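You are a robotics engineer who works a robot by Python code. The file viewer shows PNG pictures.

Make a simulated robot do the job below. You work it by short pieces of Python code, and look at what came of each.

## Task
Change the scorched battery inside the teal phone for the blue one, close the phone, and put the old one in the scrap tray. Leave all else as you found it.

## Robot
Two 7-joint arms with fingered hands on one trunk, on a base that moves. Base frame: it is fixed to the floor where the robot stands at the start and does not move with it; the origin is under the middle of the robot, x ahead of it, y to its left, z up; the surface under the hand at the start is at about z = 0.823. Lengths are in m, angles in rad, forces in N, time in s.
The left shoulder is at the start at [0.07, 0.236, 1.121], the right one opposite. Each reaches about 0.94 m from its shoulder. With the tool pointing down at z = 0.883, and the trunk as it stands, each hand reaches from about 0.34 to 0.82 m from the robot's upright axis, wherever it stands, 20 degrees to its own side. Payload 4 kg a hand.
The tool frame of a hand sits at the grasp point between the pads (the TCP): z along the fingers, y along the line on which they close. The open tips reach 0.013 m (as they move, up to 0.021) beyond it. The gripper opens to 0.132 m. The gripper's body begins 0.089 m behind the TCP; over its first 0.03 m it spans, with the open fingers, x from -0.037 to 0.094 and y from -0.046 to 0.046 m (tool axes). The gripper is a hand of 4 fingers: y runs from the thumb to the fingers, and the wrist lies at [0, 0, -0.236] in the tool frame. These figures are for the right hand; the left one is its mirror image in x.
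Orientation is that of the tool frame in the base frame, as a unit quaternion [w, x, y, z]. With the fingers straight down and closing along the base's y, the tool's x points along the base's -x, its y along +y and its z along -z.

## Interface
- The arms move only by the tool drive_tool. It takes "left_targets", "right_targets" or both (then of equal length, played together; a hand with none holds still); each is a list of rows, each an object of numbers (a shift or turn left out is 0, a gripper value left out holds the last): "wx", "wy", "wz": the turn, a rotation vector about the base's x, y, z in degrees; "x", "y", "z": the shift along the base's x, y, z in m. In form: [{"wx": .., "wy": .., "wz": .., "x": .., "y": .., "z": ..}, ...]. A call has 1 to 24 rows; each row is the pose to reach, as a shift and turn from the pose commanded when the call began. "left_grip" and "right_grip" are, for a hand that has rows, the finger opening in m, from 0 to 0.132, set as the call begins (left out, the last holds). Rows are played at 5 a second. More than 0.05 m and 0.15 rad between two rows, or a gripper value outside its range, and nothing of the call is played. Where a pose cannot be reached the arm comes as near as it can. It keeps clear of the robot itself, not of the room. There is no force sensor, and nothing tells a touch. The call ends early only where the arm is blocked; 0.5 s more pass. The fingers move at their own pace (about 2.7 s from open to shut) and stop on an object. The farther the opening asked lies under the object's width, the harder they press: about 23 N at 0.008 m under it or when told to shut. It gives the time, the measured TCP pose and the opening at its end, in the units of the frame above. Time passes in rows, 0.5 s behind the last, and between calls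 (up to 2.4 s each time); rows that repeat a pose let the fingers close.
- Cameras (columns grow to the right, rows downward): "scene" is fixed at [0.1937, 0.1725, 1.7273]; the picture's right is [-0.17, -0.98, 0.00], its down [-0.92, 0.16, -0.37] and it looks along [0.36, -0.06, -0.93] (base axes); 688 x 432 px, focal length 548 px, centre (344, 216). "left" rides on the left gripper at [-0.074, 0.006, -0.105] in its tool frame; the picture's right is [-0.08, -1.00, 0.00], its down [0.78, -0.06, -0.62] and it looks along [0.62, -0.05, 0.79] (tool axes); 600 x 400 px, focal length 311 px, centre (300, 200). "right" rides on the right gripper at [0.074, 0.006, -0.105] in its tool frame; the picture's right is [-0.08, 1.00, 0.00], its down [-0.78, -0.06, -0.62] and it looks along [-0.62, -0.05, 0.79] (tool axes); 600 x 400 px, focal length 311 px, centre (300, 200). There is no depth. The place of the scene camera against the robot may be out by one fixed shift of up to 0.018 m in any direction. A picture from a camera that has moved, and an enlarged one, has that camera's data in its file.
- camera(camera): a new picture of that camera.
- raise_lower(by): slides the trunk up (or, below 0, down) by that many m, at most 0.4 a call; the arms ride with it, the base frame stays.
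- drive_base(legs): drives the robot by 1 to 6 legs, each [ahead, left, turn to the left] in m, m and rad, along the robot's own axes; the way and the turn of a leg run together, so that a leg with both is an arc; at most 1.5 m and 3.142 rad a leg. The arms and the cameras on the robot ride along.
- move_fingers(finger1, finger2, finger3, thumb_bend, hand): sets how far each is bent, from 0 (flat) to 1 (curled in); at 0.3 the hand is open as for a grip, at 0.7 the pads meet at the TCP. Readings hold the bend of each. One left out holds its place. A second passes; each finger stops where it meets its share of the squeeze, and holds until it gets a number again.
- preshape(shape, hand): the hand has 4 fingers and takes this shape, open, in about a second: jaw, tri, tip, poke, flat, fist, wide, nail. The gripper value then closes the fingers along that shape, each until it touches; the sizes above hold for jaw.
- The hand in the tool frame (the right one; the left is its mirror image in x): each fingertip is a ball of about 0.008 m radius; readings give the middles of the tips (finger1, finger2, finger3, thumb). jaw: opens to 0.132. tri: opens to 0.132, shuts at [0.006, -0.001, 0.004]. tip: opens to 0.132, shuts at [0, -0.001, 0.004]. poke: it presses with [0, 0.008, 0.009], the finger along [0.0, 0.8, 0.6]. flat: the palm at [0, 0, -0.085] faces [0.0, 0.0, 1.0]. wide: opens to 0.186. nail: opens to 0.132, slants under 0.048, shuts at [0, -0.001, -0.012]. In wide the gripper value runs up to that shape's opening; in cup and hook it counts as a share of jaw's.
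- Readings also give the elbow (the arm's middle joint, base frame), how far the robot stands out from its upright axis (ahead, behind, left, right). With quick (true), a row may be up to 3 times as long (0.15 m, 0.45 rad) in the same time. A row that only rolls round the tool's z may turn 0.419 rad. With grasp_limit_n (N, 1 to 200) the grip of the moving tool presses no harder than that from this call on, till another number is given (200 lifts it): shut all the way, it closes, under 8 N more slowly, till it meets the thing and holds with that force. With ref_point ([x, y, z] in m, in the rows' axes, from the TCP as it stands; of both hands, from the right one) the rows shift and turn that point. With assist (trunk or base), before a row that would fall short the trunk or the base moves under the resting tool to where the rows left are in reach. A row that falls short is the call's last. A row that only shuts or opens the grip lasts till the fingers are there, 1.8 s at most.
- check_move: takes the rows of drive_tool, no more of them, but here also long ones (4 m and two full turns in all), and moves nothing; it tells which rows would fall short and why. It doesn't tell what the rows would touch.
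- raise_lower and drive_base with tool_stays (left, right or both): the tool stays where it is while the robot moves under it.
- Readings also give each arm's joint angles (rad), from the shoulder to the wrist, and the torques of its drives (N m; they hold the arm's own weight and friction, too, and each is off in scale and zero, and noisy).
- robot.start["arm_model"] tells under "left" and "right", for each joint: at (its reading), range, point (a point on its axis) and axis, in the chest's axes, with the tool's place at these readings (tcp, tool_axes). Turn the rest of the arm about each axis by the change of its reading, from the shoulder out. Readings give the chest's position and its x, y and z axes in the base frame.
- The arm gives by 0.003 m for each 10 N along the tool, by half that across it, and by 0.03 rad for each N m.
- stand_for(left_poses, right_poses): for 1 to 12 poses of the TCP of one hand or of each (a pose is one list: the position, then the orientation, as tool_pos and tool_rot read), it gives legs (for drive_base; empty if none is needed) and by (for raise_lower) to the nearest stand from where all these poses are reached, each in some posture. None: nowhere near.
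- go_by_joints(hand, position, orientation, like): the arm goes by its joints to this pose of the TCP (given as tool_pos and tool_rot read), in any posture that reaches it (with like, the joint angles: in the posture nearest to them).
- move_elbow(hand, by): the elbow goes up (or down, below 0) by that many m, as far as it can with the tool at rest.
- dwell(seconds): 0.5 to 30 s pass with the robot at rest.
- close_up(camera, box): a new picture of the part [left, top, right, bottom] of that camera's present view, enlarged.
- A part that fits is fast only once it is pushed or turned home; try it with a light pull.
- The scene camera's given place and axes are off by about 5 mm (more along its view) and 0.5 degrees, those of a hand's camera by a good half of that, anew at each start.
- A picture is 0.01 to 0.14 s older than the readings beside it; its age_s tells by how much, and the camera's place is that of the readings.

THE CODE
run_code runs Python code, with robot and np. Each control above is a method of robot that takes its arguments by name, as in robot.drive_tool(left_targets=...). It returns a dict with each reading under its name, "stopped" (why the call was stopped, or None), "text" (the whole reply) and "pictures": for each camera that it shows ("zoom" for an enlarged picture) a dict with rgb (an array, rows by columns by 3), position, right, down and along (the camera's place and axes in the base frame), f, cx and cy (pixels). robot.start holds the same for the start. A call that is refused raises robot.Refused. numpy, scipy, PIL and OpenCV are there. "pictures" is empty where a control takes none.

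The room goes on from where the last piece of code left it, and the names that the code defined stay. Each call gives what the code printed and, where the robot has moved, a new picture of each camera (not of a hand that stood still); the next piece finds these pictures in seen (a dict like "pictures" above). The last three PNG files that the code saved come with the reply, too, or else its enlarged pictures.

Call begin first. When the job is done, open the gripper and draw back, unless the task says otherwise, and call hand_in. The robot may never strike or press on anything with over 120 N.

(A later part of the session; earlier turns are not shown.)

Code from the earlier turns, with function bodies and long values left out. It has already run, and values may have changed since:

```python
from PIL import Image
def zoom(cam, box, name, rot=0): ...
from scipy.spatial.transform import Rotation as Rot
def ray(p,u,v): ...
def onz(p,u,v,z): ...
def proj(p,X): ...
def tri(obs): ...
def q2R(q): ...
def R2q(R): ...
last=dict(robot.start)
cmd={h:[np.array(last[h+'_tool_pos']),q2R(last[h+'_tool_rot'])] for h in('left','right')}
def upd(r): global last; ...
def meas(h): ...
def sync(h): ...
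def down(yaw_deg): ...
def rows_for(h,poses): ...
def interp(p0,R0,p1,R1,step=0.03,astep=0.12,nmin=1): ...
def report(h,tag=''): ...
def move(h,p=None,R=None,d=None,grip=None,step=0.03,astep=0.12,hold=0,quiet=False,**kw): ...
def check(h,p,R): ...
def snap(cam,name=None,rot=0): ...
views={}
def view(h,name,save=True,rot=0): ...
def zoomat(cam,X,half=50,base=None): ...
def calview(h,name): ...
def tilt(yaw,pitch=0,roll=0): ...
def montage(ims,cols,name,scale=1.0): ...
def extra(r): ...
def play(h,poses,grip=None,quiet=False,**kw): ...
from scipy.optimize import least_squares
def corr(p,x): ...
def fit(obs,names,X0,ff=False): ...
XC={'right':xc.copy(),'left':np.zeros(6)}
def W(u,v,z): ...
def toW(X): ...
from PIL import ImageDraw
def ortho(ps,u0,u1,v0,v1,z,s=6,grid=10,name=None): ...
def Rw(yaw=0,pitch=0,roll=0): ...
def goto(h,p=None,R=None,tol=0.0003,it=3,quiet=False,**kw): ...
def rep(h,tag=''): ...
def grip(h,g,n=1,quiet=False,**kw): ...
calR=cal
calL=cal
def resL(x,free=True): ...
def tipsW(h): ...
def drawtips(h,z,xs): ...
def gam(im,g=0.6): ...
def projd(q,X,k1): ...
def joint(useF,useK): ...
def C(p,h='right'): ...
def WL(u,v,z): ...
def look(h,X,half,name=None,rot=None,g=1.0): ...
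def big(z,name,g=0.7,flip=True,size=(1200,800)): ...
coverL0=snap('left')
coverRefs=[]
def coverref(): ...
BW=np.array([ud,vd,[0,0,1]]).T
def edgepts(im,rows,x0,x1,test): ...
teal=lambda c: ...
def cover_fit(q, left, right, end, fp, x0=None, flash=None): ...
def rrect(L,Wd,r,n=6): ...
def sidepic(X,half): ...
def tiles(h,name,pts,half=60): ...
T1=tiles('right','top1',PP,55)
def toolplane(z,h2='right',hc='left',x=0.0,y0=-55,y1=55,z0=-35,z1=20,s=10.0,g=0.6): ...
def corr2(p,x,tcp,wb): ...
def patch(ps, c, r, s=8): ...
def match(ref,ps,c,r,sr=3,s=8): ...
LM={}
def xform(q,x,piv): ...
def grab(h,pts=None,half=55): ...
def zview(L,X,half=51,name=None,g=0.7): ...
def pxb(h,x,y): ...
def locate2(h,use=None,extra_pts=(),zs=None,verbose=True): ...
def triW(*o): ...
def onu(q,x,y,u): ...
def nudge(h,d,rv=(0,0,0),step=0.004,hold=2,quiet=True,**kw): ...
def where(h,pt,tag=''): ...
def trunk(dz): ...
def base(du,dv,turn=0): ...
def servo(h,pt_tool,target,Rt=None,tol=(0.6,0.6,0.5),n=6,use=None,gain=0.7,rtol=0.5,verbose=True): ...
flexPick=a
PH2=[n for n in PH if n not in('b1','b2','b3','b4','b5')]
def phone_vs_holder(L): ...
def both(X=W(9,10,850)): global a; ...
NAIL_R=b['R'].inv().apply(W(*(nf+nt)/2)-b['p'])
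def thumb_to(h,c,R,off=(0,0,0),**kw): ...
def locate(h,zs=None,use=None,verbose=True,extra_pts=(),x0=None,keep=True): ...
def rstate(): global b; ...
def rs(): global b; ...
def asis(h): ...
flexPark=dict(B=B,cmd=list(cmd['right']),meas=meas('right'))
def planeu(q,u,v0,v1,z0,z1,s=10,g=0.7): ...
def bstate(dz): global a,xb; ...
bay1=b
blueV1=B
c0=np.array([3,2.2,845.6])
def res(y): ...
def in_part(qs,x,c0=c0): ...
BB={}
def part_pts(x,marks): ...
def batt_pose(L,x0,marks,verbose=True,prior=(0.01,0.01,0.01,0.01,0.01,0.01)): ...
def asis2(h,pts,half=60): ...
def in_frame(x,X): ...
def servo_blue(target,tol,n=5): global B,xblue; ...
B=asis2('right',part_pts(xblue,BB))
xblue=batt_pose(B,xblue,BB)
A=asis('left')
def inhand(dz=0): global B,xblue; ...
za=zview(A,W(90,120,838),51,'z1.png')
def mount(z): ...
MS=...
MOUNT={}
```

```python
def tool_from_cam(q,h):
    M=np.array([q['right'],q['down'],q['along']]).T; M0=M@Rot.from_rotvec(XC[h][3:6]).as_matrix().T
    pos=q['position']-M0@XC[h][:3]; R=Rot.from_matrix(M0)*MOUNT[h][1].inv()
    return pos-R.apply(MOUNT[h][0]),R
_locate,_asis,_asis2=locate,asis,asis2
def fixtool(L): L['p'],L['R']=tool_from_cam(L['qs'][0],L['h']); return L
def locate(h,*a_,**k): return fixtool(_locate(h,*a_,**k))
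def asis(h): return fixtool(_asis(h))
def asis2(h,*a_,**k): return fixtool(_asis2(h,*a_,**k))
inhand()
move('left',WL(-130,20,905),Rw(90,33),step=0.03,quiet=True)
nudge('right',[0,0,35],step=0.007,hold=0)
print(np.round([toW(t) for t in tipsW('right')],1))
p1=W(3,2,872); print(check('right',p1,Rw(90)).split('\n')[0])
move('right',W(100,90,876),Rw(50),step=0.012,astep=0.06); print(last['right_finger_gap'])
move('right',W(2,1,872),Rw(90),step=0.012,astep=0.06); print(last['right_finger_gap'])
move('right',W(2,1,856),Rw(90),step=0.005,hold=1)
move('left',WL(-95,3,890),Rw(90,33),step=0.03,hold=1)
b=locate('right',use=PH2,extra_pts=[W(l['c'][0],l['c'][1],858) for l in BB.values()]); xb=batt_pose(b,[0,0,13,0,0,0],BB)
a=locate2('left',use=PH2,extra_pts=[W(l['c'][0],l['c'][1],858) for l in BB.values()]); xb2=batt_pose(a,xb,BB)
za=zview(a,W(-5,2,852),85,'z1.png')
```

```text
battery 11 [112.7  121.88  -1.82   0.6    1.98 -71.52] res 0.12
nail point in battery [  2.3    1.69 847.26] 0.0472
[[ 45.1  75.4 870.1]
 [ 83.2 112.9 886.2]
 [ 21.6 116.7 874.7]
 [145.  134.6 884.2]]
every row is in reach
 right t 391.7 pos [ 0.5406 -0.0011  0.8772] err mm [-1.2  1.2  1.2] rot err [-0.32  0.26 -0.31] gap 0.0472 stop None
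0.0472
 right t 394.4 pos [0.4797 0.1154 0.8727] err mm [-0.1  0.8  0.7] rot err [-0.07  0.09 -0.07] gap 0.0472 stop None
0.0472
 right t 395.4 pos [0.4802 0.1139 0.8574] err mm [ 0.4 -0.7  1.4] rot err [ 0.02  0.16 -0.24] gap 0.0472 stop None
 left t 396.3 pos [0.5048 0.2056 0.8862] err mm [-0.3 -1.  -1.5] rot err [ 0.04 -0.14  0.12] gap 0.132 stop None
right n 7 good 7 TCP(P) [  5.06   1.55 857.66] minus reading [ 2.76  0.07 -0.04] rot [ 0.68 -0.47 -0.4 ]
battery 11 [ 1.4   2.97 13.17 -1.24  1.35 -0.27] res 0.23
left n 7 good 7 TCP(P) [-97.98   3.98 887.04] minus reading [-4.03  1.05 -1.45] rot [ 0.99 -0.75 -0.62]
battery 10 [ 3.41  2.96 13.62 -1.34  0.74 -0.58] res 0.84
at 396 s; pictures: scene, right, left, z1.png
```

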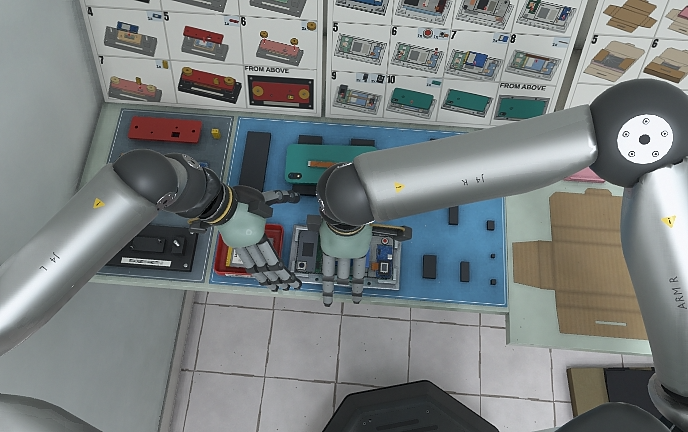

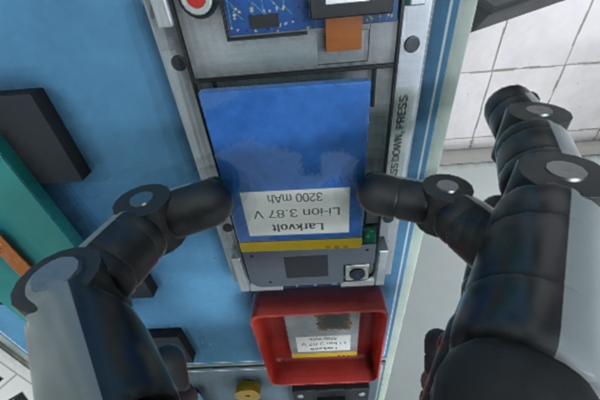

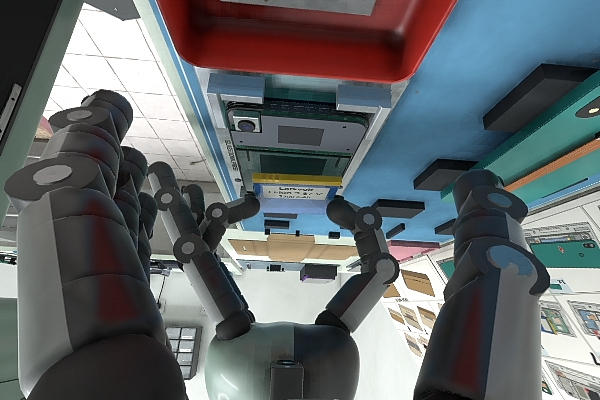

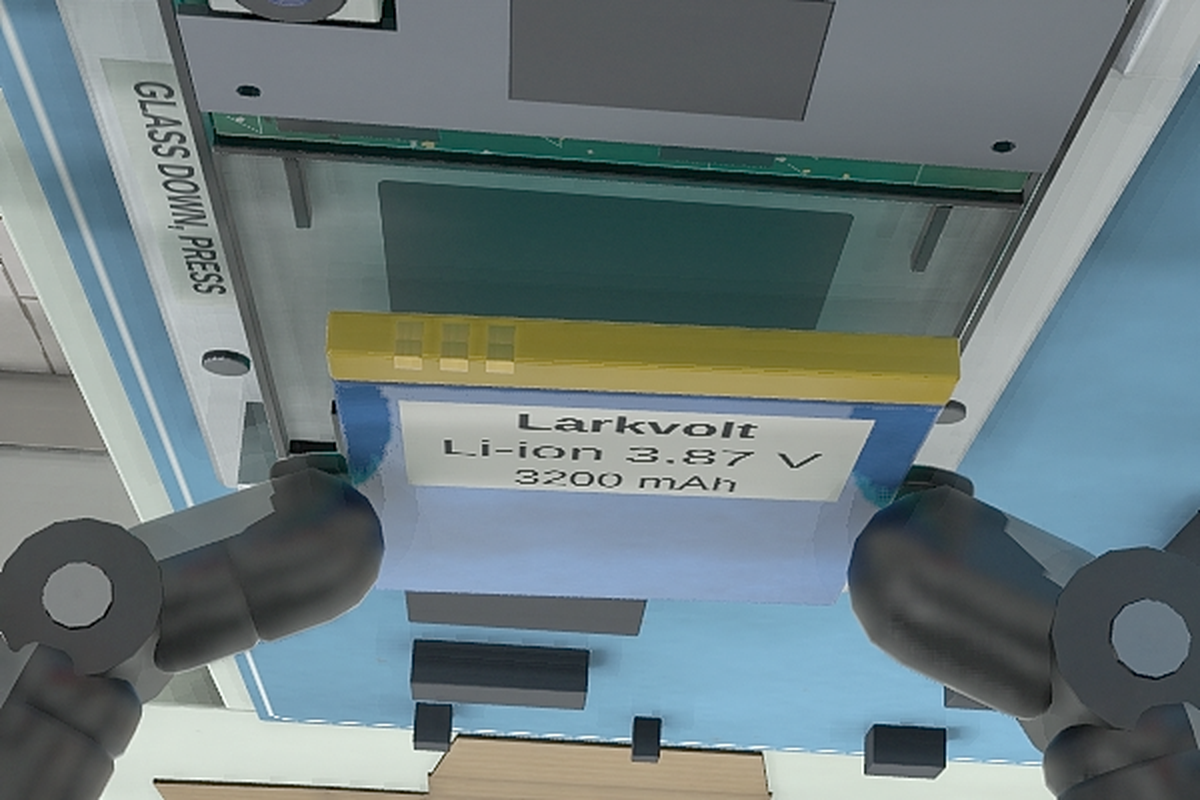

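```python
for n,(u,v,z,r,src) in dict(e1=(61,19.5,842.2,2.2,T1),e2=(61,0,842.2,2.6,T1),e3=(67,19,842.2,2.6,T1),e4=(67,1,842.2,3,T1),g3=(-43,21,842.1,2.6,T1),g4=(-43,1,842.1,2.6,T1),
    r1=(43.5,36,843,2.5,bay1['qs']),r2=(43.5,-33.5,843,2.5,bay1['qs'])).items():
    c=np.array([u,v,z]); LM[n]=dict(c=c,r=r,ref=patch(src,c,r))
PH2=[n for n in LM if n not in('l1','l2','sl','sr','b1','b2','b3','b4','b5')]
def part_obs(L,x,marks,sr=2):
    qs=in_part(L['qs'],x); ob=[]
    for n,l in marks.items():
        m=match(l['ref'],qs,l['c'],l['r'],sr)
        if m is not None and m[1]>0.72: ob.append((L['qs'][0],l['c'],proj(qs[0],W(l['c'][0]+m[0][0],l['c'][1]+m[0][1],l['c'][2]))))
    return ob
def fit_obs(ob,x0):
    def res(y):
        R=Rot.from_rotvec(np.radians(y[3:])); return np.concatenate([proj(q,W(*(c0+y[:3]+R.apply(c-c0))))-uv for q,c,uv in ob])
    s=least_squares(res,x0,loss='cauchy',f_scale=0.3); return s.x,np.abs(s.fun).max(),np.median(np.abs(s.fun))
def both_pose(x0,marks,pts=None):
    global a,b
    pts=part_pts(x0,marks) if pts is None else pts
    b=locate('right',use=PH2,extra_pts=pts); a=locate('left',use=PH2,extra_pts=pts)
    xr=batt_pose(b,x0,marks,False); xl=batt_pose(a,xr,marks,False)
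    x,mx,md=fit_obs(part_obs(b,xr,marks)+part_obs(a,xl,marks),xr); print('right',np.round(xr,2),'left',np.round(xl,2),'\njoint',np.round(x,2),'res',round(mx,2),round(md,2)); return x
xb=both_pose(xb,BB)
def outline(q,x,dz_list=(0,-4.2),col=('red','yellow'),box=((-35.6,-26.85),(41.85,-26.85),(41.85,31.15),(-35.6,31.15))):
    im=Image.fromarray(gam(q['rgb'],0.75)); d=ImageDraw.Draw(im); R=Rot.from_rotvec(np.radians(x[3:]))
    for dz,c in zip(dz_list,col):
        for u,v in box:
            p=proj(q,W(*(c0+x[:3]+R.apply(np.array([u,v,845.6+dz])-c0)))); d.line([p[0]-5,p[1],p[0]+5,p[1]],fill=c); d.line([p[0],p[1]-5,p[0],p[1]+5],fill=c)
    return np.array(im)
ims=[outline(zview(b,W(42,v,857),51),xb)[::-1,::-1] for v in(-24,30)]+[outline(zview(a,W(-35,v,857),51),xb) for v in(-15,25)]
montage(ims,2,'z1.png')
```

```text
right n 10 good 9 TCP(P) [  4.71   1.57 857.6 ] minus reading [ 2.41  0.09 -0.1 ] rot [ 0.71 -0.64 -0.4 ]
left n 7 good 7 TCP(P) [-98.02   4.01 886.99] minus reading [-4.07  1.08 -1.51] rot [ 0.98 -0.83 -0.67]
right [ 1.05  2.98 13.12 -1.22  1.18 -0.27] left [ 3.4   2.9  13.7  -1.34  0.67 -0.64] 
joint [ 1.89  2.91 14.28 -1.26  0.6  -0.29] res 2.73 0.08
at 396 s; pictures: z1.png
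```

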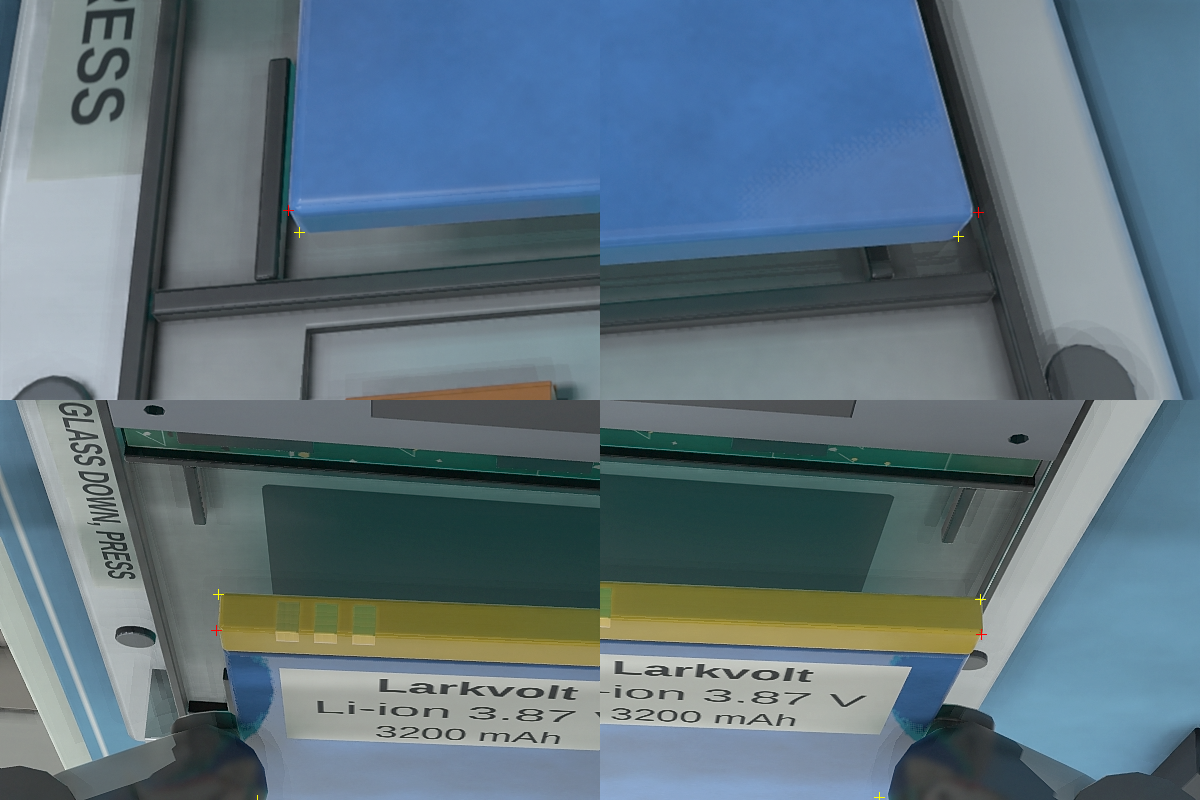

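```python
def hold_of(L,x):
    Rp=Rot.from_matrix(BW@Rot.from_rotvec(np.radians(x[3:])).as_matrix()); return L['R'].inv().apply(W(*(c0+x[:3]))-L['p']),L['R'].inv()*Rp
def pose_of(L,H):
    return np.concatenate([toW(L['p']+L['R'].apply(H[0]))-c0,Rot.from_matrix(BW.T@(L['R']*H[1]).as_matrix()).as_rotvec(degrees=True)])
HB=hold_of(b,xb)
def pservo(h,H,target,tol,n=8,gain=0.8,use=None):
    target=np.array(target,float); tol=np.array(tol)
    for i in range(n+1):
        L=locate(h,use=use or PH2,verbose=False); x=pose_of(L,H); e=target-x
        print(' part',np.round(x,2),'good',L['good'],'cmd',np.round(toW(cmd[h][0]),1),'tq',last[h+'_joint torques'][0])
        if i==n or (np.abs(e)<tol).all(): break
        g=np.where(np.abs(e)>3,1-0.6/np.maximum(np.abs(e),1),gain); g=np.where(np.abs(e)<tol*0.5,0,g); e=e*g
        nudge(h,e[:3],e[3:],hold=1,step=0.003)
    return L,x
b,xb=pservo('right',HB,[0.3,0,7,0,0,-0.3],[0.7,0.7,1,0.4,0.4,0.3],4)
b,xb=pservo('right',HB,[0.3,0,3.8,0,0,-0.3],[0.35,0.35,0.7,0.4,0.4,0.25],8)
```

```text
part [ 1.88  2.9  14.3  -1.25  0.58 -0.29] good 9 cmd [  2.   1. 856.] tq 20.12
 part [ 0.94  1.33  7.15 -0.23  0.71  0.19] good 9 cmd [  0.7  -1.3 849.3] tq 20.3
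 part [ 0.86 -0.38  7.19 -0.22  0.1  -0.25] good 9 cmd [  0.2  -2.4 849.3] tq 19.83
 part [ 0.86 -0.38  7.2  -0.22  0.1  -0.25] good 9 cmd [  0.2  -2.4 849.3] tq 19.83
 part [ 0.47 -0.66  4.35  0.16 -0.01 -0.27] good 9 cmd [ -0.2  -2.1 846.5] tq 20.7
 part [ 0.51 -0.03  4.44  0.25 -0.03 -0.25] good 9 cmd [ -0.2  -1.6 846.1] tq 19.69
at 399 s; pictures: scene, right, 2599_zoom.png, 2600_zoom.png, 2601_zoom.png
```

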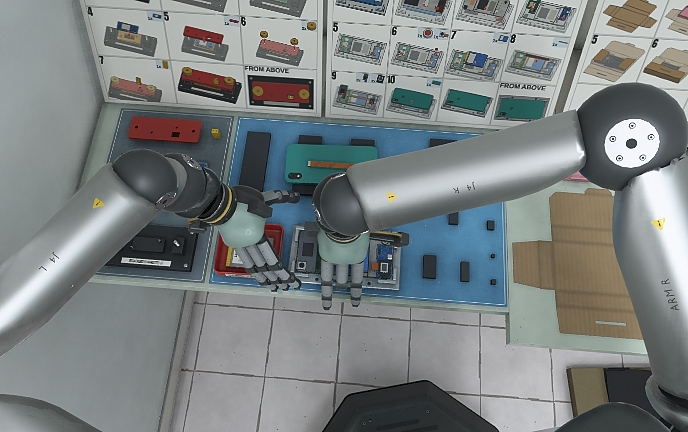

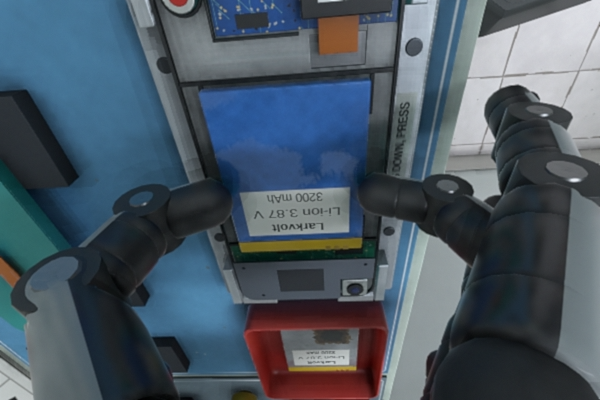

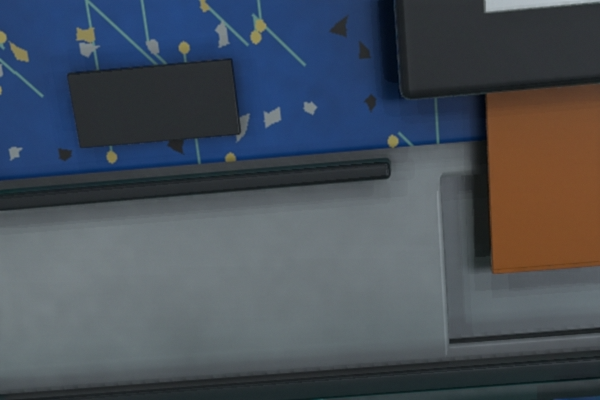

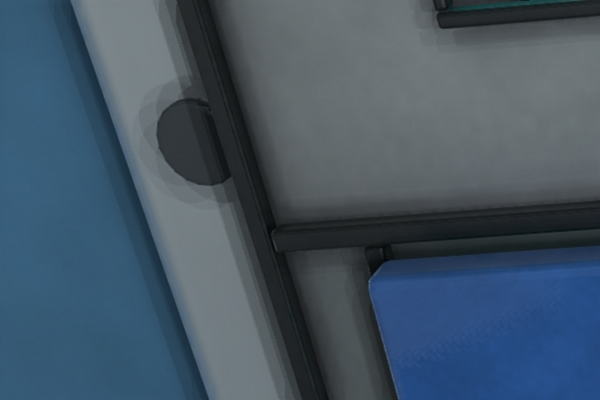

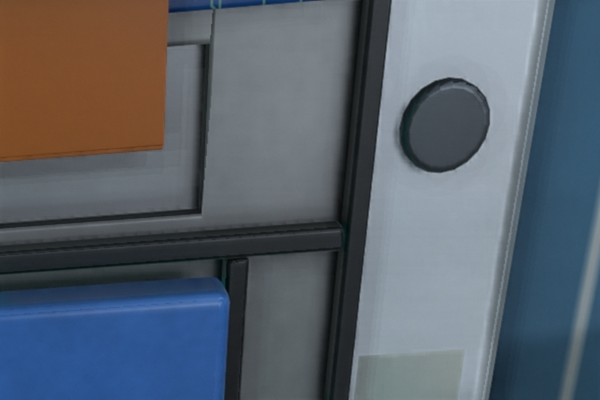

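```python
xb=both_pose(xb,BB); HB=hold_of(b,xb)
b,xb=pservo('right',HB,[0.25,0,2.4,0,0,-0.3],[0.3,0.3,0.5,0.4,0.4,0.25],6)
b,xb=pservo('right',HB,[0.25,0,0.6,0,0,-0.3],[0.5,0.5,0.5,0.6,0.6,0.4],2)
xb=both_pose(xb,BB)
ims=[outline(zview(b,W(42,v,846),51),xb)[::-1,::-1] for v in(-24,30)]+[outline(zview(a,W(-30,v,846),51),xb) for v in(-15,25)]
montage(ims,2,'z1.png')
```

```text
right n 10 good 9 TCP(P) [  3.01   0.04 845.6 ] minus reading [ 2.45  1.07 -1.6 ] rot [ 0.76 -0.63 -0.41]
left n 15 good 15 TCP(P) [-98.19   3.84 887.25] minus reading [-4.12  0.84 -1.54] rot [ 1.12 -0.84 -0.63]
right [-0.29  0.07  3.3   0.28  0.53 -0.21] left [ 2.45 -0.1   3.31  0.4  -0.15 -0.38] 
joint [ 0.3  -0.08  4.16  0.38  0.05 -0.34] res 1.59 0.05
 part [ 0.3  -0.08  4.16  0.39  0.04 -0.34] good 9 cmd [ -0.2  -1.6 846.1] tq 19.69
 part [ 0.09 -0.14  2.25 -0.06 -0.03 -0.34] good 10 cmd [ -0.2  -1.6 844.7] tq 20.16
 part [ 0.09 -0.14  2.25 -0.05 -0.03 -0.34] good 10 cmd [ -0.2  -1.6 844.7] tq 20.16
 part [ 0.06 -0.24  1.26 -0.15 -0.04 -0.35] good 11 cmd [ -0.2  -1.6 843.3] tq 20.19
 part [ 0.05 -0.38  0.5  -0.17 -0.2  -0.32] good 12 cmd [ -0.2  -1.6 842.8] tq 20.33
right n 13 good 12 TCP(P) [  1.08  -1.   841.92] minus reading [ 1.96  1.23 -1.28] rot [ 0.73 -0.72 -0.4 ]
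left n 15 good 15 TCP(P) [-98.2    3.81 887.25] minus reading [-4.12  0.81 -1.55] rot [ 1.13 -0.85 -0.63]
right [-0.52 -0.24 -0.32 -0.28  0.25 -0.21] left [ 1.95 -0.32 -0.34 -0.14 -0.21 -0.48] 
joint [ 0.05 -0.35  0.49 -0.16 -0.16 -0.33] res 2.1 0.06
at 401 s; pictures: scene, right, z1.png
```

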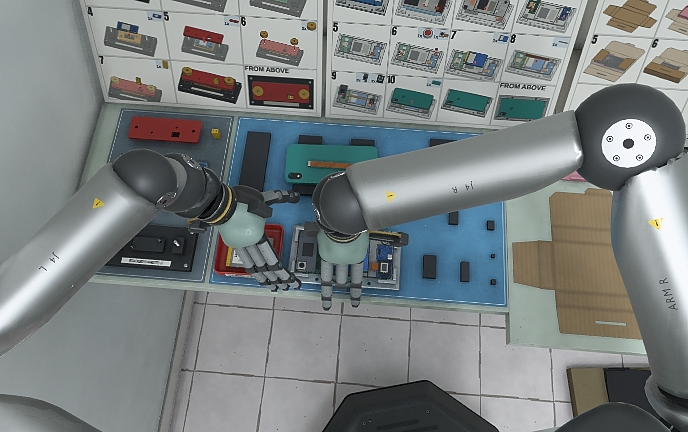

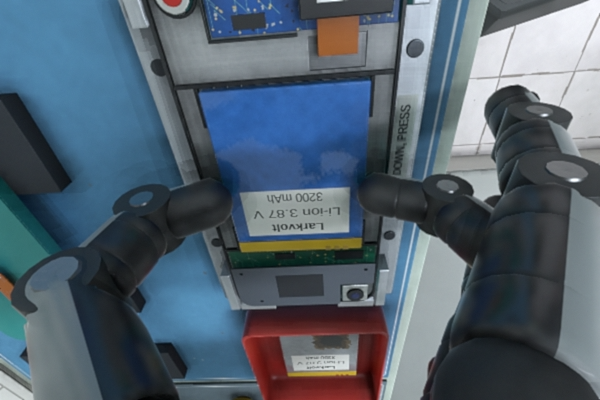

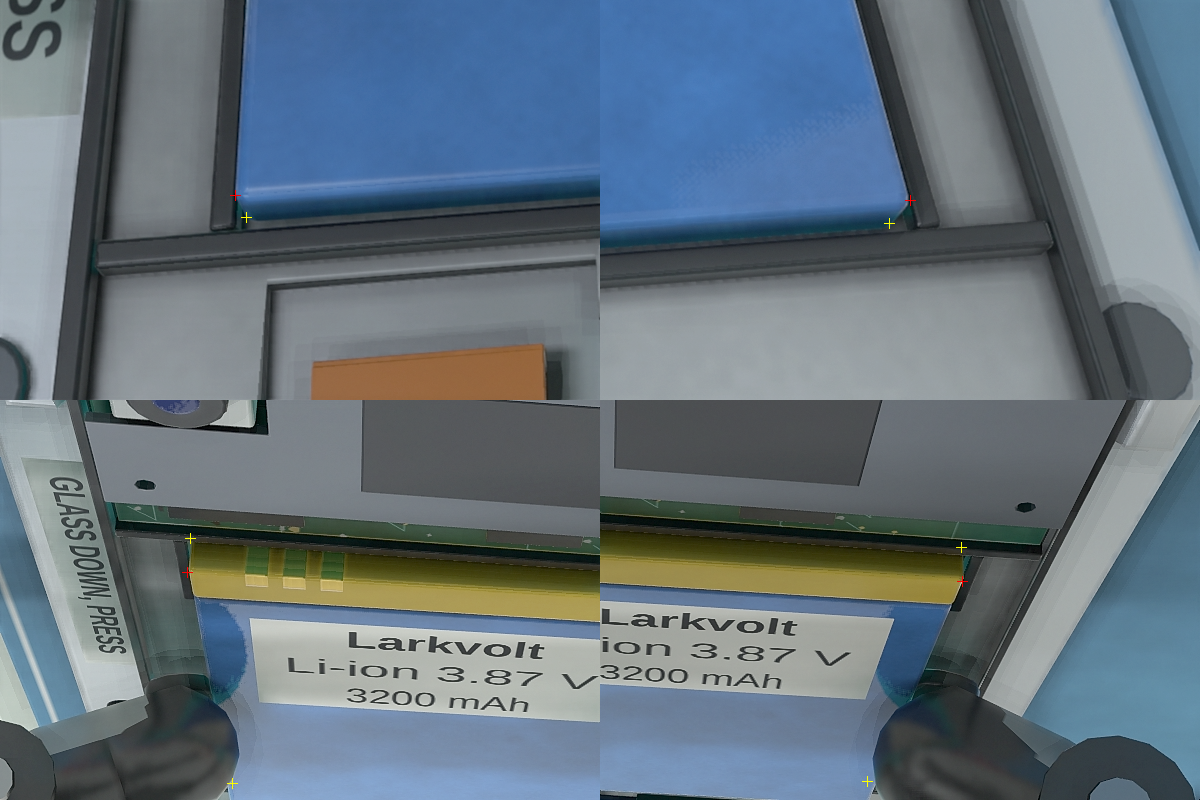

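```python
nudge('right',[0,0.2,-0.4],hold=1)
grip('right',0.052,2)
nudge('right',[0,0,22],step=0.005,hold=1)
xb=both_pose(np.zeros(6),BB)
upd(robot.preshape(shape='poke',hand='right')); print(last['right_fingertips'])
OFFR=np.array([2.2,1.0,-1.3])
thumb_to('right',(3,0,860),Rw(90),OFFR,step=0.005,hold=1)
def press(h,steps,dmax,t0=None,verbose=True):
    t0=last[h+'_joint torques'][0] if t0 is None else t0
    for dz in steps:
        nudge(h,[0,0,-dz],step=0.002,hold=1); dt=t0-last[h+'_joint torques'][0]
        if verbose: print(' cmd z',round(toW(cmd[h][0])[2],1),'read z',round(toW(meas(h)[0])[2],1),'torque drop',round(dt,2),'thumb',last[h+'_fingertips'][3])
        if dt>dmax: break
    return t0
press('right',[3,2,2,2,2,2,2,2,2,2],9)
upd(robot.dwell(seconds=1))
a=locate('left',use=PH2); zview(a,W(0,2,850),70,'z1.png');
```

```text
right ask 0.052 gap 0.0502 bend [0.26, 0.59, 0.17, 0.42] tips [[0.0234, 0.0781, 0.0049], [-0.0008, 0.0321, -0.0098], [-0.0233, 0.0872, 0.0001], [0.0001, -0.0363, -0.0086]]
right n 13 good 12 TCP(P) [  1.85  -1.14 864.36] minus reading [1.14 0.06 0.16] rot [ 0.81 -0.5  -0.37]
left n 15 good 15 TCP(P) [-98.23   3.8  887.28] minus reading [-4.06  0.82 -1.52] rot [ 1.12 -0.85 -0.63]
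right [-0.58 -0.47 -0.93  0.24  0.31 -0.29] left [ 1.81 -0.46 -0.81  0.45 -0.18 -0.29] 
joint [-0.04 -0.54 -0.03  0.36 -0.07 -0.38] res 0.38 0.05
[[0.0228, 0.008, -0.0311], [0.0006, 0.0121, -0.0288], [-0.0234, 0.0099, -0.0326], [0.0, 0.0028, 0.0042]]
 right t 406.7 pos [0.4815 0.1162 0.8662] err mm [0.4 0.7 0.9] rot err [ 0.   -0.    0.18] gap 0.0002 stop None
 cmd z 862.3 read z 862.1 torque drop -0.3 thumb [0.0, 0.0003, 0.0045]
 cmd z 860.3 read z 861.1 torque drop 0.99 thumb [-0.0005, 0.0008, 0.0029]
 cmd z 858.3 read z 860.1 torque drop 1.89 thumb [-0.0005, 0.0008, 0.0029]
 cmd z 856.3 read z 860.2 torque drop 3.49 thumb [-0.0005, 0.0008, 0.0029]
 cmd z 854.3 read z 860.0 torque drop 4.73 thumb [-0.0006, 0.0021, 0.0031]
 cmd z 852.3 read z 859.9 torque drop 7.35 thumb [-0.0006, 0.0021, 0.0031]
 cmd z 850.3 read z 859.7 torque drop 7.73 thumb [-0.0002, 0.001, 0.003]
 cmd z 848.3 read z 859.5 torque drop 9.57 thumb [0.0003, 0.0021, 0.0027]
left n 11 good 11 TCP(P) [-97.35   5.01 887.81] minus reading [-4.32  2.47 -2.78] rot [ 1.16 -0.69 -0.47]
at 413 s; pictures: scene, right, z1.png
```

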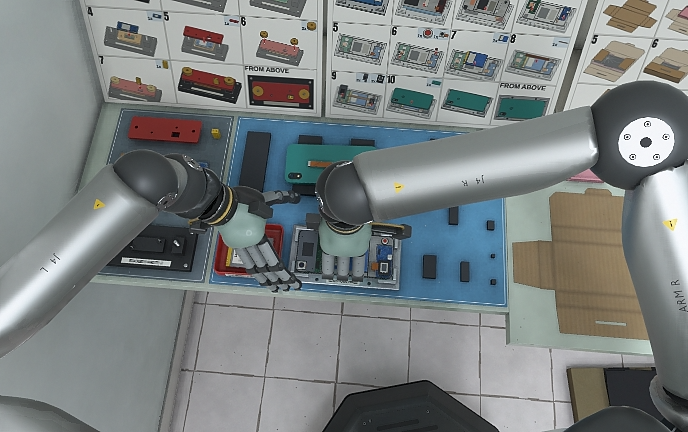

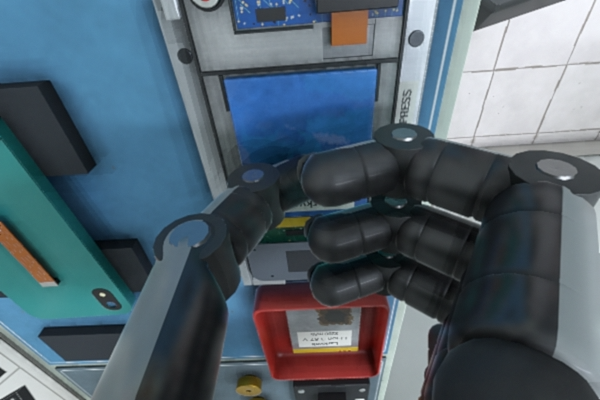

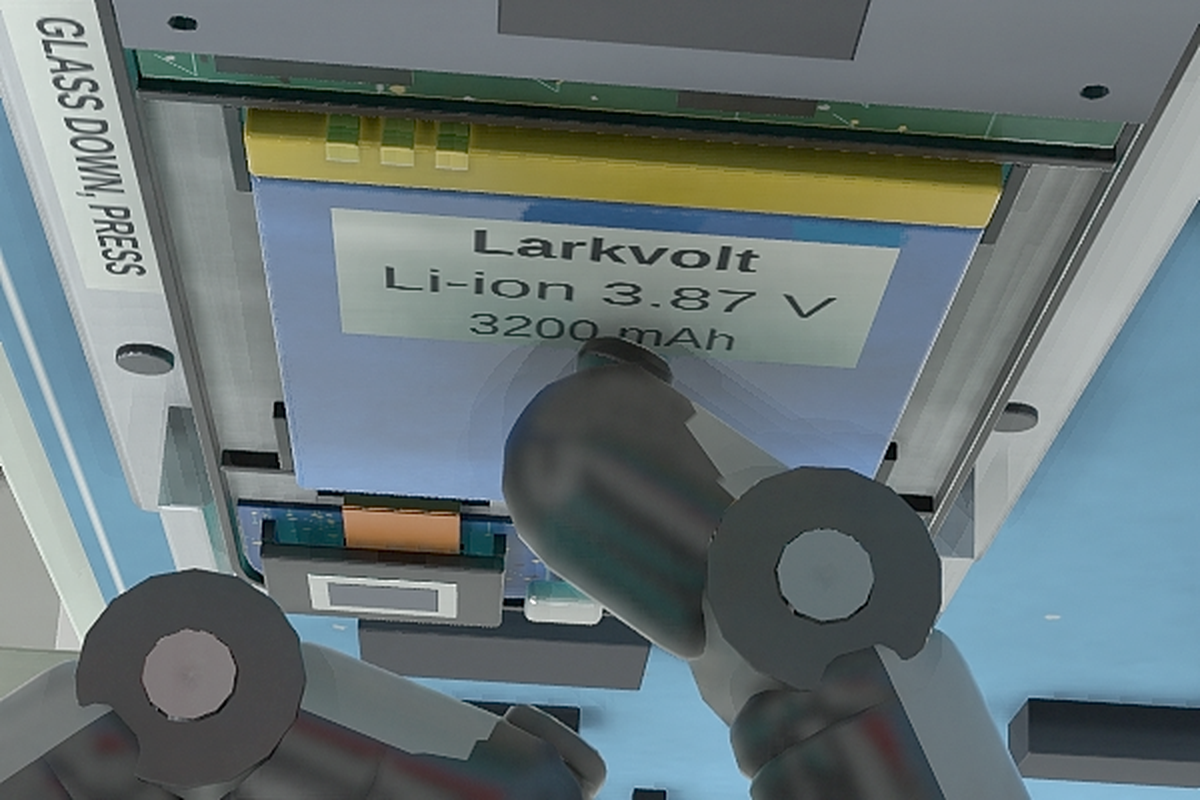

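```python
nudge('right',[0,0,14],step=0.004,hold=0); nudge('right',[0,0,8],step=0.008,hold=0)
upd(robot.preshape(shape='nail',hand='right')); grip('right',0.052,3,grasp_limit_n=200)
xb=both_pose(np.zeros(6),BB)
# recalibrate the nail point from the hold on the battery just used
print('battery centre in tool',HB[0]*1000)
NB=HB[0].copy()
b=servo('right',NB,[3,2.0,852],Rw(90),tol=(1,0.7,1.2),n=3,use=PH2)
b=servo('right',NB,[3,2.0,845.2],Rw(90),tol=(1,0.7,0.5),n=3,use=PH2)
grip('right',0.04,4,grasp_limit_n=8)
a0=locate('left',use=PH2); ims=[zview(a0,W(-20,2,846),90)['rgb']]
for dz in (2,1.5):
    nudge('right',[0,0,dz],step=0.001,hold=1)
    b=locate('right',use=PH2,keep=False,extra_pts=part_pts(np.zeros(6),BB)); print('hand rise over phone',toW(b['p']+b['R'].apply(NB)),last['right_finger_gap']); batt_pose(b,np.zeros(6),BB)
    ims.append(zview(a0,W(-20,2,846),90)['rgb'])
montage([gam(i,.8) for i in ims],2,'z1.png')
```

```text
right ask 0.052 gap 0.0521 bend [0.01, 0.57, 0.01, 0.42] tips [[0.0228, 0.1022, -0.0119], [0.0004, 0.0331, -0.0085], [-0.023, 0.1017, -0.0125], [-0.0001, -0.0345, -0.0093]]
right n 13 good 12 TCP(P) [  2.51   0.81 870.79] minus reading [ 2.13 -0.08 -0.41] rot [ 0.75 -0.69 -0.31]
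left n 15 good 15 TCP(P) [-98.51   2.68 885.84] minus reading [-4.23 -0.69 -2.26] rot [ 1.27 -0.78 -0.46]
right [-0.85 -0.17 -0.84  0.27  0.24 -0.25] left [ 1.41 -0.14 -0.76  0.44 -0.17 -0.29] 
joint [-0.35 -0.22 -0.01  0.38 -0.07 -0.34] res 0.32 0.05
battery centre in tool [ 1.1415 -2.5827 -2.9883]
 servo [  4.73   4.73 874.58] rot err [-0.83  0.64  0.06] cmd [  0.8   2.  870.3]
 servo [  3.36   4.37 851.78] rot err [-0.29  0.27  0.1 ] cmd [ -0.4   0.1 848.6]
 servo [  3.12   2.71 850.81] rot err [-0.29  0.23  0.13] cmd [ -0.4  -1.6 848.6]
 servo [  2.95   2.05 852.22] rot err [-0.3   0.22  0.1 ] cmd [ -0.4  -2.1 849.5]
 servo [  2.95   2.05 852.22] rot err [-0.3   0.22  0.1 ] cmd [ -0.4  -2.1 849.5]
 servo [  2.87   1.71 847.3 ] rot err [-0.26  0.36  0.08] cmd [ -0.4  -2.1 843.3]
 servo [  2.61   2.45 845.65] rot err [-0.39  0.21  0.11] cmd [ -0.4  -2.1 841.9]
right ask 0.04 gap 0.0469 bend [0.11, 0.6, 0.13, 0.42] tips [[0.0231, 0.0933, -0.0033], [-0.0002, 0.0314, -0.0111], [-0.0228, 0.0912, -0.0024], [0.0007, -0.0347, -0.0109]]
left n 15 good 15 TCP(P) [-97.68   1.69 886.52] minus reading [-4.28 -0.66 -2.27] rot [ 1.26 -0.78 -0.47]
right n 14 good 12 TCP(P) [  0.04  -0.89 841.71] minus reading [ 1.31  1.02 -1.29] rot [ 0.75 -0.52 -0.22]
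hand rise over phone [  2.4164   1.9376 845.8133] 0.0468
battery 11 [-1.18 -0.54 -0.09  0.47  0.33 -0.14] res 0.26
right n 10 good 9 TCP(P) [  1.63  -2.36 845.5 ] minus reading [ 1.86  0.42 -1.3 ] rot [ 0.77 -0.75 -0.25]
hand rise over phone [  3.1929   0.9054 848.6159] 0.0468
battery 11 [-0.4  -1.59  2.72  0.49  0.17 -0.12] res 0.21
at 426 s; pictures: scene, right, z1.png
```

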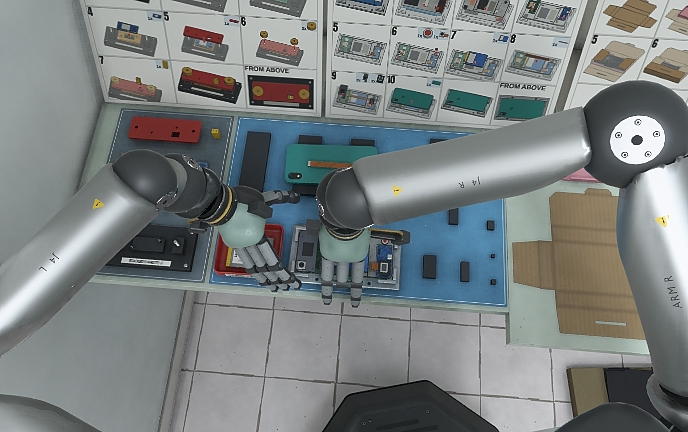

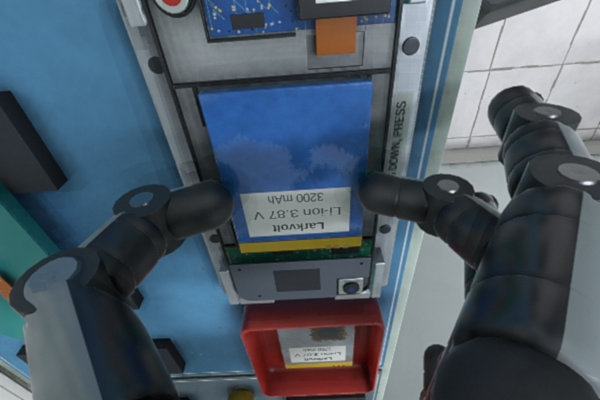

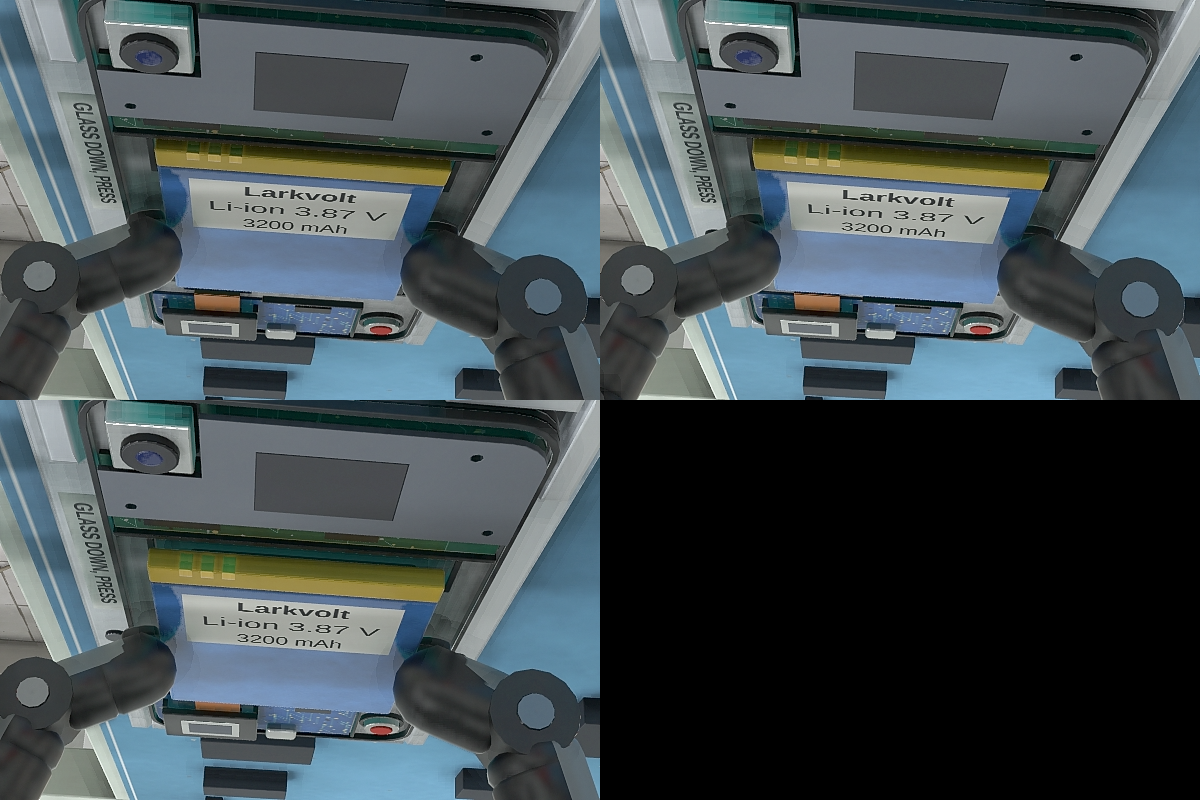

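```python
xb=both_pose(np.array([0,-1.6,3.4,0.4,0,-0.2]),BB); HB=hold_of(b,xb)
b,xb=pservo('right',HB,[0.15,-0.05,2.6,0.3,0,-0.3],[0.3,0.3,0.6,0.5,0.5,0.25],7)
b,xb=pservo('right',HB,[0.15,-0.05,0.3,0.3,0,-0.3],[0.5,0.5,0.5,0.6,0.6,0.4],2)
xb=both_pose(xb,BB)
ims=[outline(zview(b,W(42,v,846),51),xb)[::-1,::-1] for v in(-24,30)]+[outline(zview(a,W(-30,v,846),51),xb) for v in(-15,25)]
montage(ims,2,'z1.png')
```

```text
right n 10 good 9 TCP(P) [  1.63  -2.36 845.5 ] minus reading [ 1.86  0.42 -1.3 ] rot [ 0.77 -0.75 -0.25]
left n 15 good 15 TCP(P) [-97.77   1.51 886.49] minus reading [-4.27 -0.81 -2.31] rot [ 1.27 -0.78 -0.46]
right [-0.41 -1.58  2.7   0.49  0.18 -0.12] left [ 1.95 -1.57  2.68  0.49 -0.29 -0.35] 
joint [ 0.13 -1.63  3.45  0.49 -0.23 -0.16] res 2.62 0.06
 part [ 0.13 -1.63  3.46  0.5  -0.24 -0.16] good 9 cmd [ -0.4  -2.1 845.4] tq 20.8
 part [-0.64  0.14  3.04  0.49 -0.17 -0.23] good 9 cmd [ -0.4  -0.8 844.7] tq 20.28
 part [-0.15  0.29  1.84  0.52 -0.07 -0.22] good 10 cmd [  0.2  -1.  844.3] tq 20.15
 part [-0.2  -0.03  2.65  0.48 -0.17 -0.2 ] good 9 cmd [  0.5  -1.2 844.9] tq 20.5
 part [-0.28 -0.15  2.71  0.49 -0.18 -0.2 ] good 9 cmd [  0.7  -1.2 844.9] tq 20.42
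 part [ 0.89  0.16  3.05  0.49 -0.   -0.22] good 9 cmd [  1.1  -1.2 844.9] tq 20.71
 part [ 0.92  0.47  2.4   0.49  0.04 -0.26] good 11 cmd [  0.5  -1.4 844.6] tq 20.23
 part [ 1.04 -0.74  2.67  0.46 -0.15 -0.19] good 11 cmd [ -0.1  -1.8 844.6] tq 20.65
 part [ 1.04 -0.74  2.67  0.46 -0.16 -0.19] good 11 cmd [ -0.1  -1.8 844.6] tq 20.65
 part [-0.17  0.04  1.15  0.47 -0.21 -0.2 ] good 12 cmd [ -0.8  -1.3 842.7] tq 20.18
 part [-0.4  -0.07 -0.3   0.5  -0.09 -0.22] good 12 cmd [ -0.6  -1.3 842. ] tq 20.35
right n 13 good 12 TCP(P) [  1.37  -0.12 841.29] minus reading [1.2  1.01 0.29] rot [ 0.82 -0.76 -0.13]
left n 15 good 15 TCP(P) [-97.68   1.59 886.52] minus reading [-4.29 -0.76 -2.28] rot [ 1.29 -0.78 -0.47]
right [-0.81  0.08 -0.77  0.28  0.29 -0.14] left [ 2.    0.08 -0.93  0.38 -0.27 -0.26] 
joint [-0.24 -0.    0.02  0.35 -0.12 -0.24] res 1.31 0.05
at 431 s; pictures: scene, right, z1.png
```

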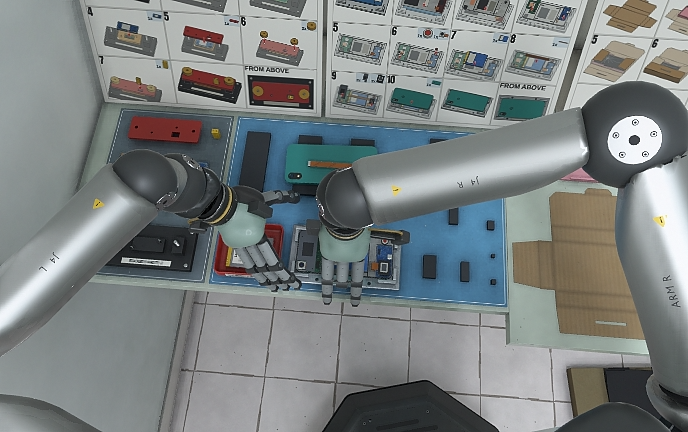

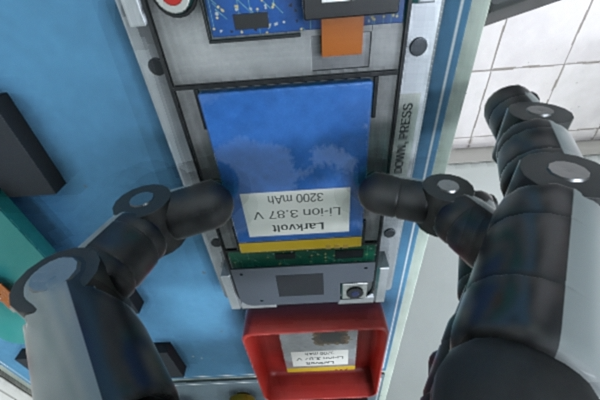

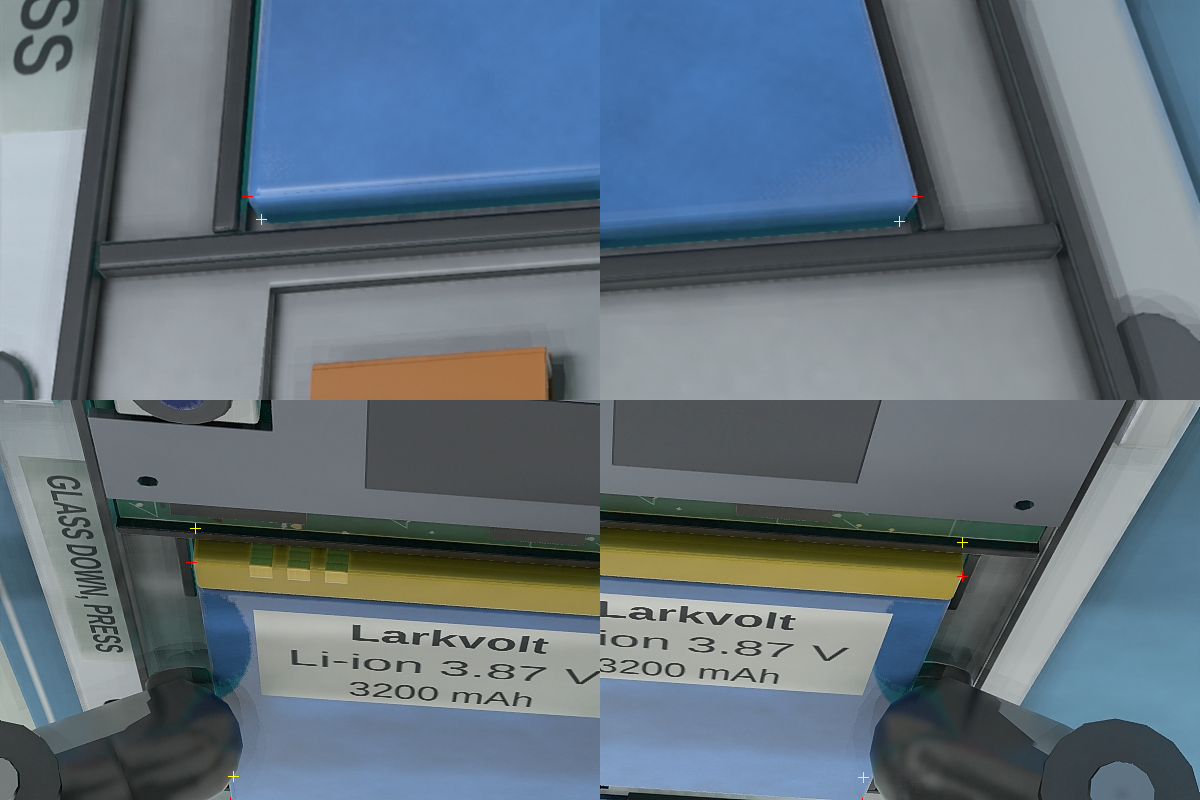

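```python
grip('right',0.052,2)
nudge('right',[0,0,22],step=0.005,hold=0)
upd(robot.preshape(shape='poke',hand='right'))
for c in ((3,0,860),(-24,0,860)):
    thumb_to('right',(c[0],c[1],866),Rw(90),OFFR,step=0.01,quiet=True)
    thumb_to('right',c,Rw(90),OFFR,step=0.005,hold=1)
    press('right',[5,3,3,3,2,2],10.5 if c[0]>0 else 6)
    upd(robot.dwell(seconds=1))
    nudge('right',[0,0,22],step=0.005,hold=0)
upd(robot.preshape(shape='nail',hand='right')); grip('right',0.016,3,grasp_limit_n=200)
move('right',W(15,3,868),Rw(90),hold=1)
xb=both_pose(np.zeros(6),BB)
za=zview(a,b['p'],51,'z1.png'); zb=zview(b,b['p'],75,'z2.png')
```

```text
right ask 0.052 gap 0.0499 bend [0.27, 0.59, 0.26, 0.42] tips [[0.0217, 0.0775, 0.0039], [-0.0006, 0.0316, -0.0094], [-0.0238, 0.0781, 0.0037], [-0.0002, -0.0351, -0.0099]]
 right t 436.6 pos [0.4803 0.1163 0.865 ] err mm [-0.8  0.8 -0.3] rot err [ 0.3  -0.2   0.09] gap 0.0 stop None
 cmd z 860.3 read z 862.1 torque drop -0.04 thumb [0.0002, 0.0, 0.0031]
 cmd z 857.3 read z 860.1 torque drop 3.23 thumb [0.0002, 0.0025, 0.003]
 cmd z 854.3 read z 859.6 torque drop 4.85 thumb [0.0005, 0.0016, 0.0018]
 cmd z 851.3 read z 859.6 torque drop 6.13 thumb [0.0005, 0.0016, 0.0018]
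 cmd z 849.3 read z 858.7 torque drop 7.6 thumb [0.0005, 0.0016, 0.0018]
 cmd z 847.3 read z 858.3 torque drop 9.61 thumb [0.0005, 0.0016, 0.0018]
 right t 446.6 pos [0.488  0.1428 0.8653] err mm [0.3 1.1 0. ] rot err [ 0.23 -0.11  0.18] gap 0.0 stop None
 cmd z 860.3 read z 862.0 torque drop 0.79 thumb [0.0003, 0.0015, 0.0043]
 cmd z 857.3 read z 859.6 torque drop 2.72 thumb [0.0007, 0.001, 0.0022]
 cmd z 854.3 read z 859.6 torque drop 5.52 thumb [-0.0003, 0.0013, 0.0027]
 cmd z 851.3 read z 859.8 torque drop 8.65 thumb [-0.0003, 0.0013, 0.0027]
right ask 0.016 gap 0.0154 bend [0.01, 0.71, 0.01, 0.54] tips [[0.0225, 0.1014, -0.0125], [-0.0007, 0.0161, -0.0109], [-0.0229, 0.1028, -0.0131], [-0.0002, -0.0179, -0.0123]]
 right t 458.2 pos [0.4787 0.103  0.8665] err mm [ 0.2  1.5 -1.5] rot err [ 0.16 -0.02  0.09] gap 0.0153 stop None
right n 19 good 18 TCP(P) [ 16.26   3.52 865.18] minus reading [ 2.74  0.73 -1.32] rot [ 0.79 -0.4  -0.26]
left n 15 good 15 TCP(P) [-97.73   3.14 885.47] minus reading [-4.41  0.26 -3.22] rot [ 1.25 -0.73 -0.61]
right [-2.14  0.2  -2.3   0.31  1.   -0.09] left [-1.92  0.04 -1.77  0.1   1.03  0.  ] 
joint [-1.76  0.14 -1.73  0.32  0.65 -0.14] res 0.15 0.02
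at 458 s; pictures: scene, right, z1.png, z2.png
```

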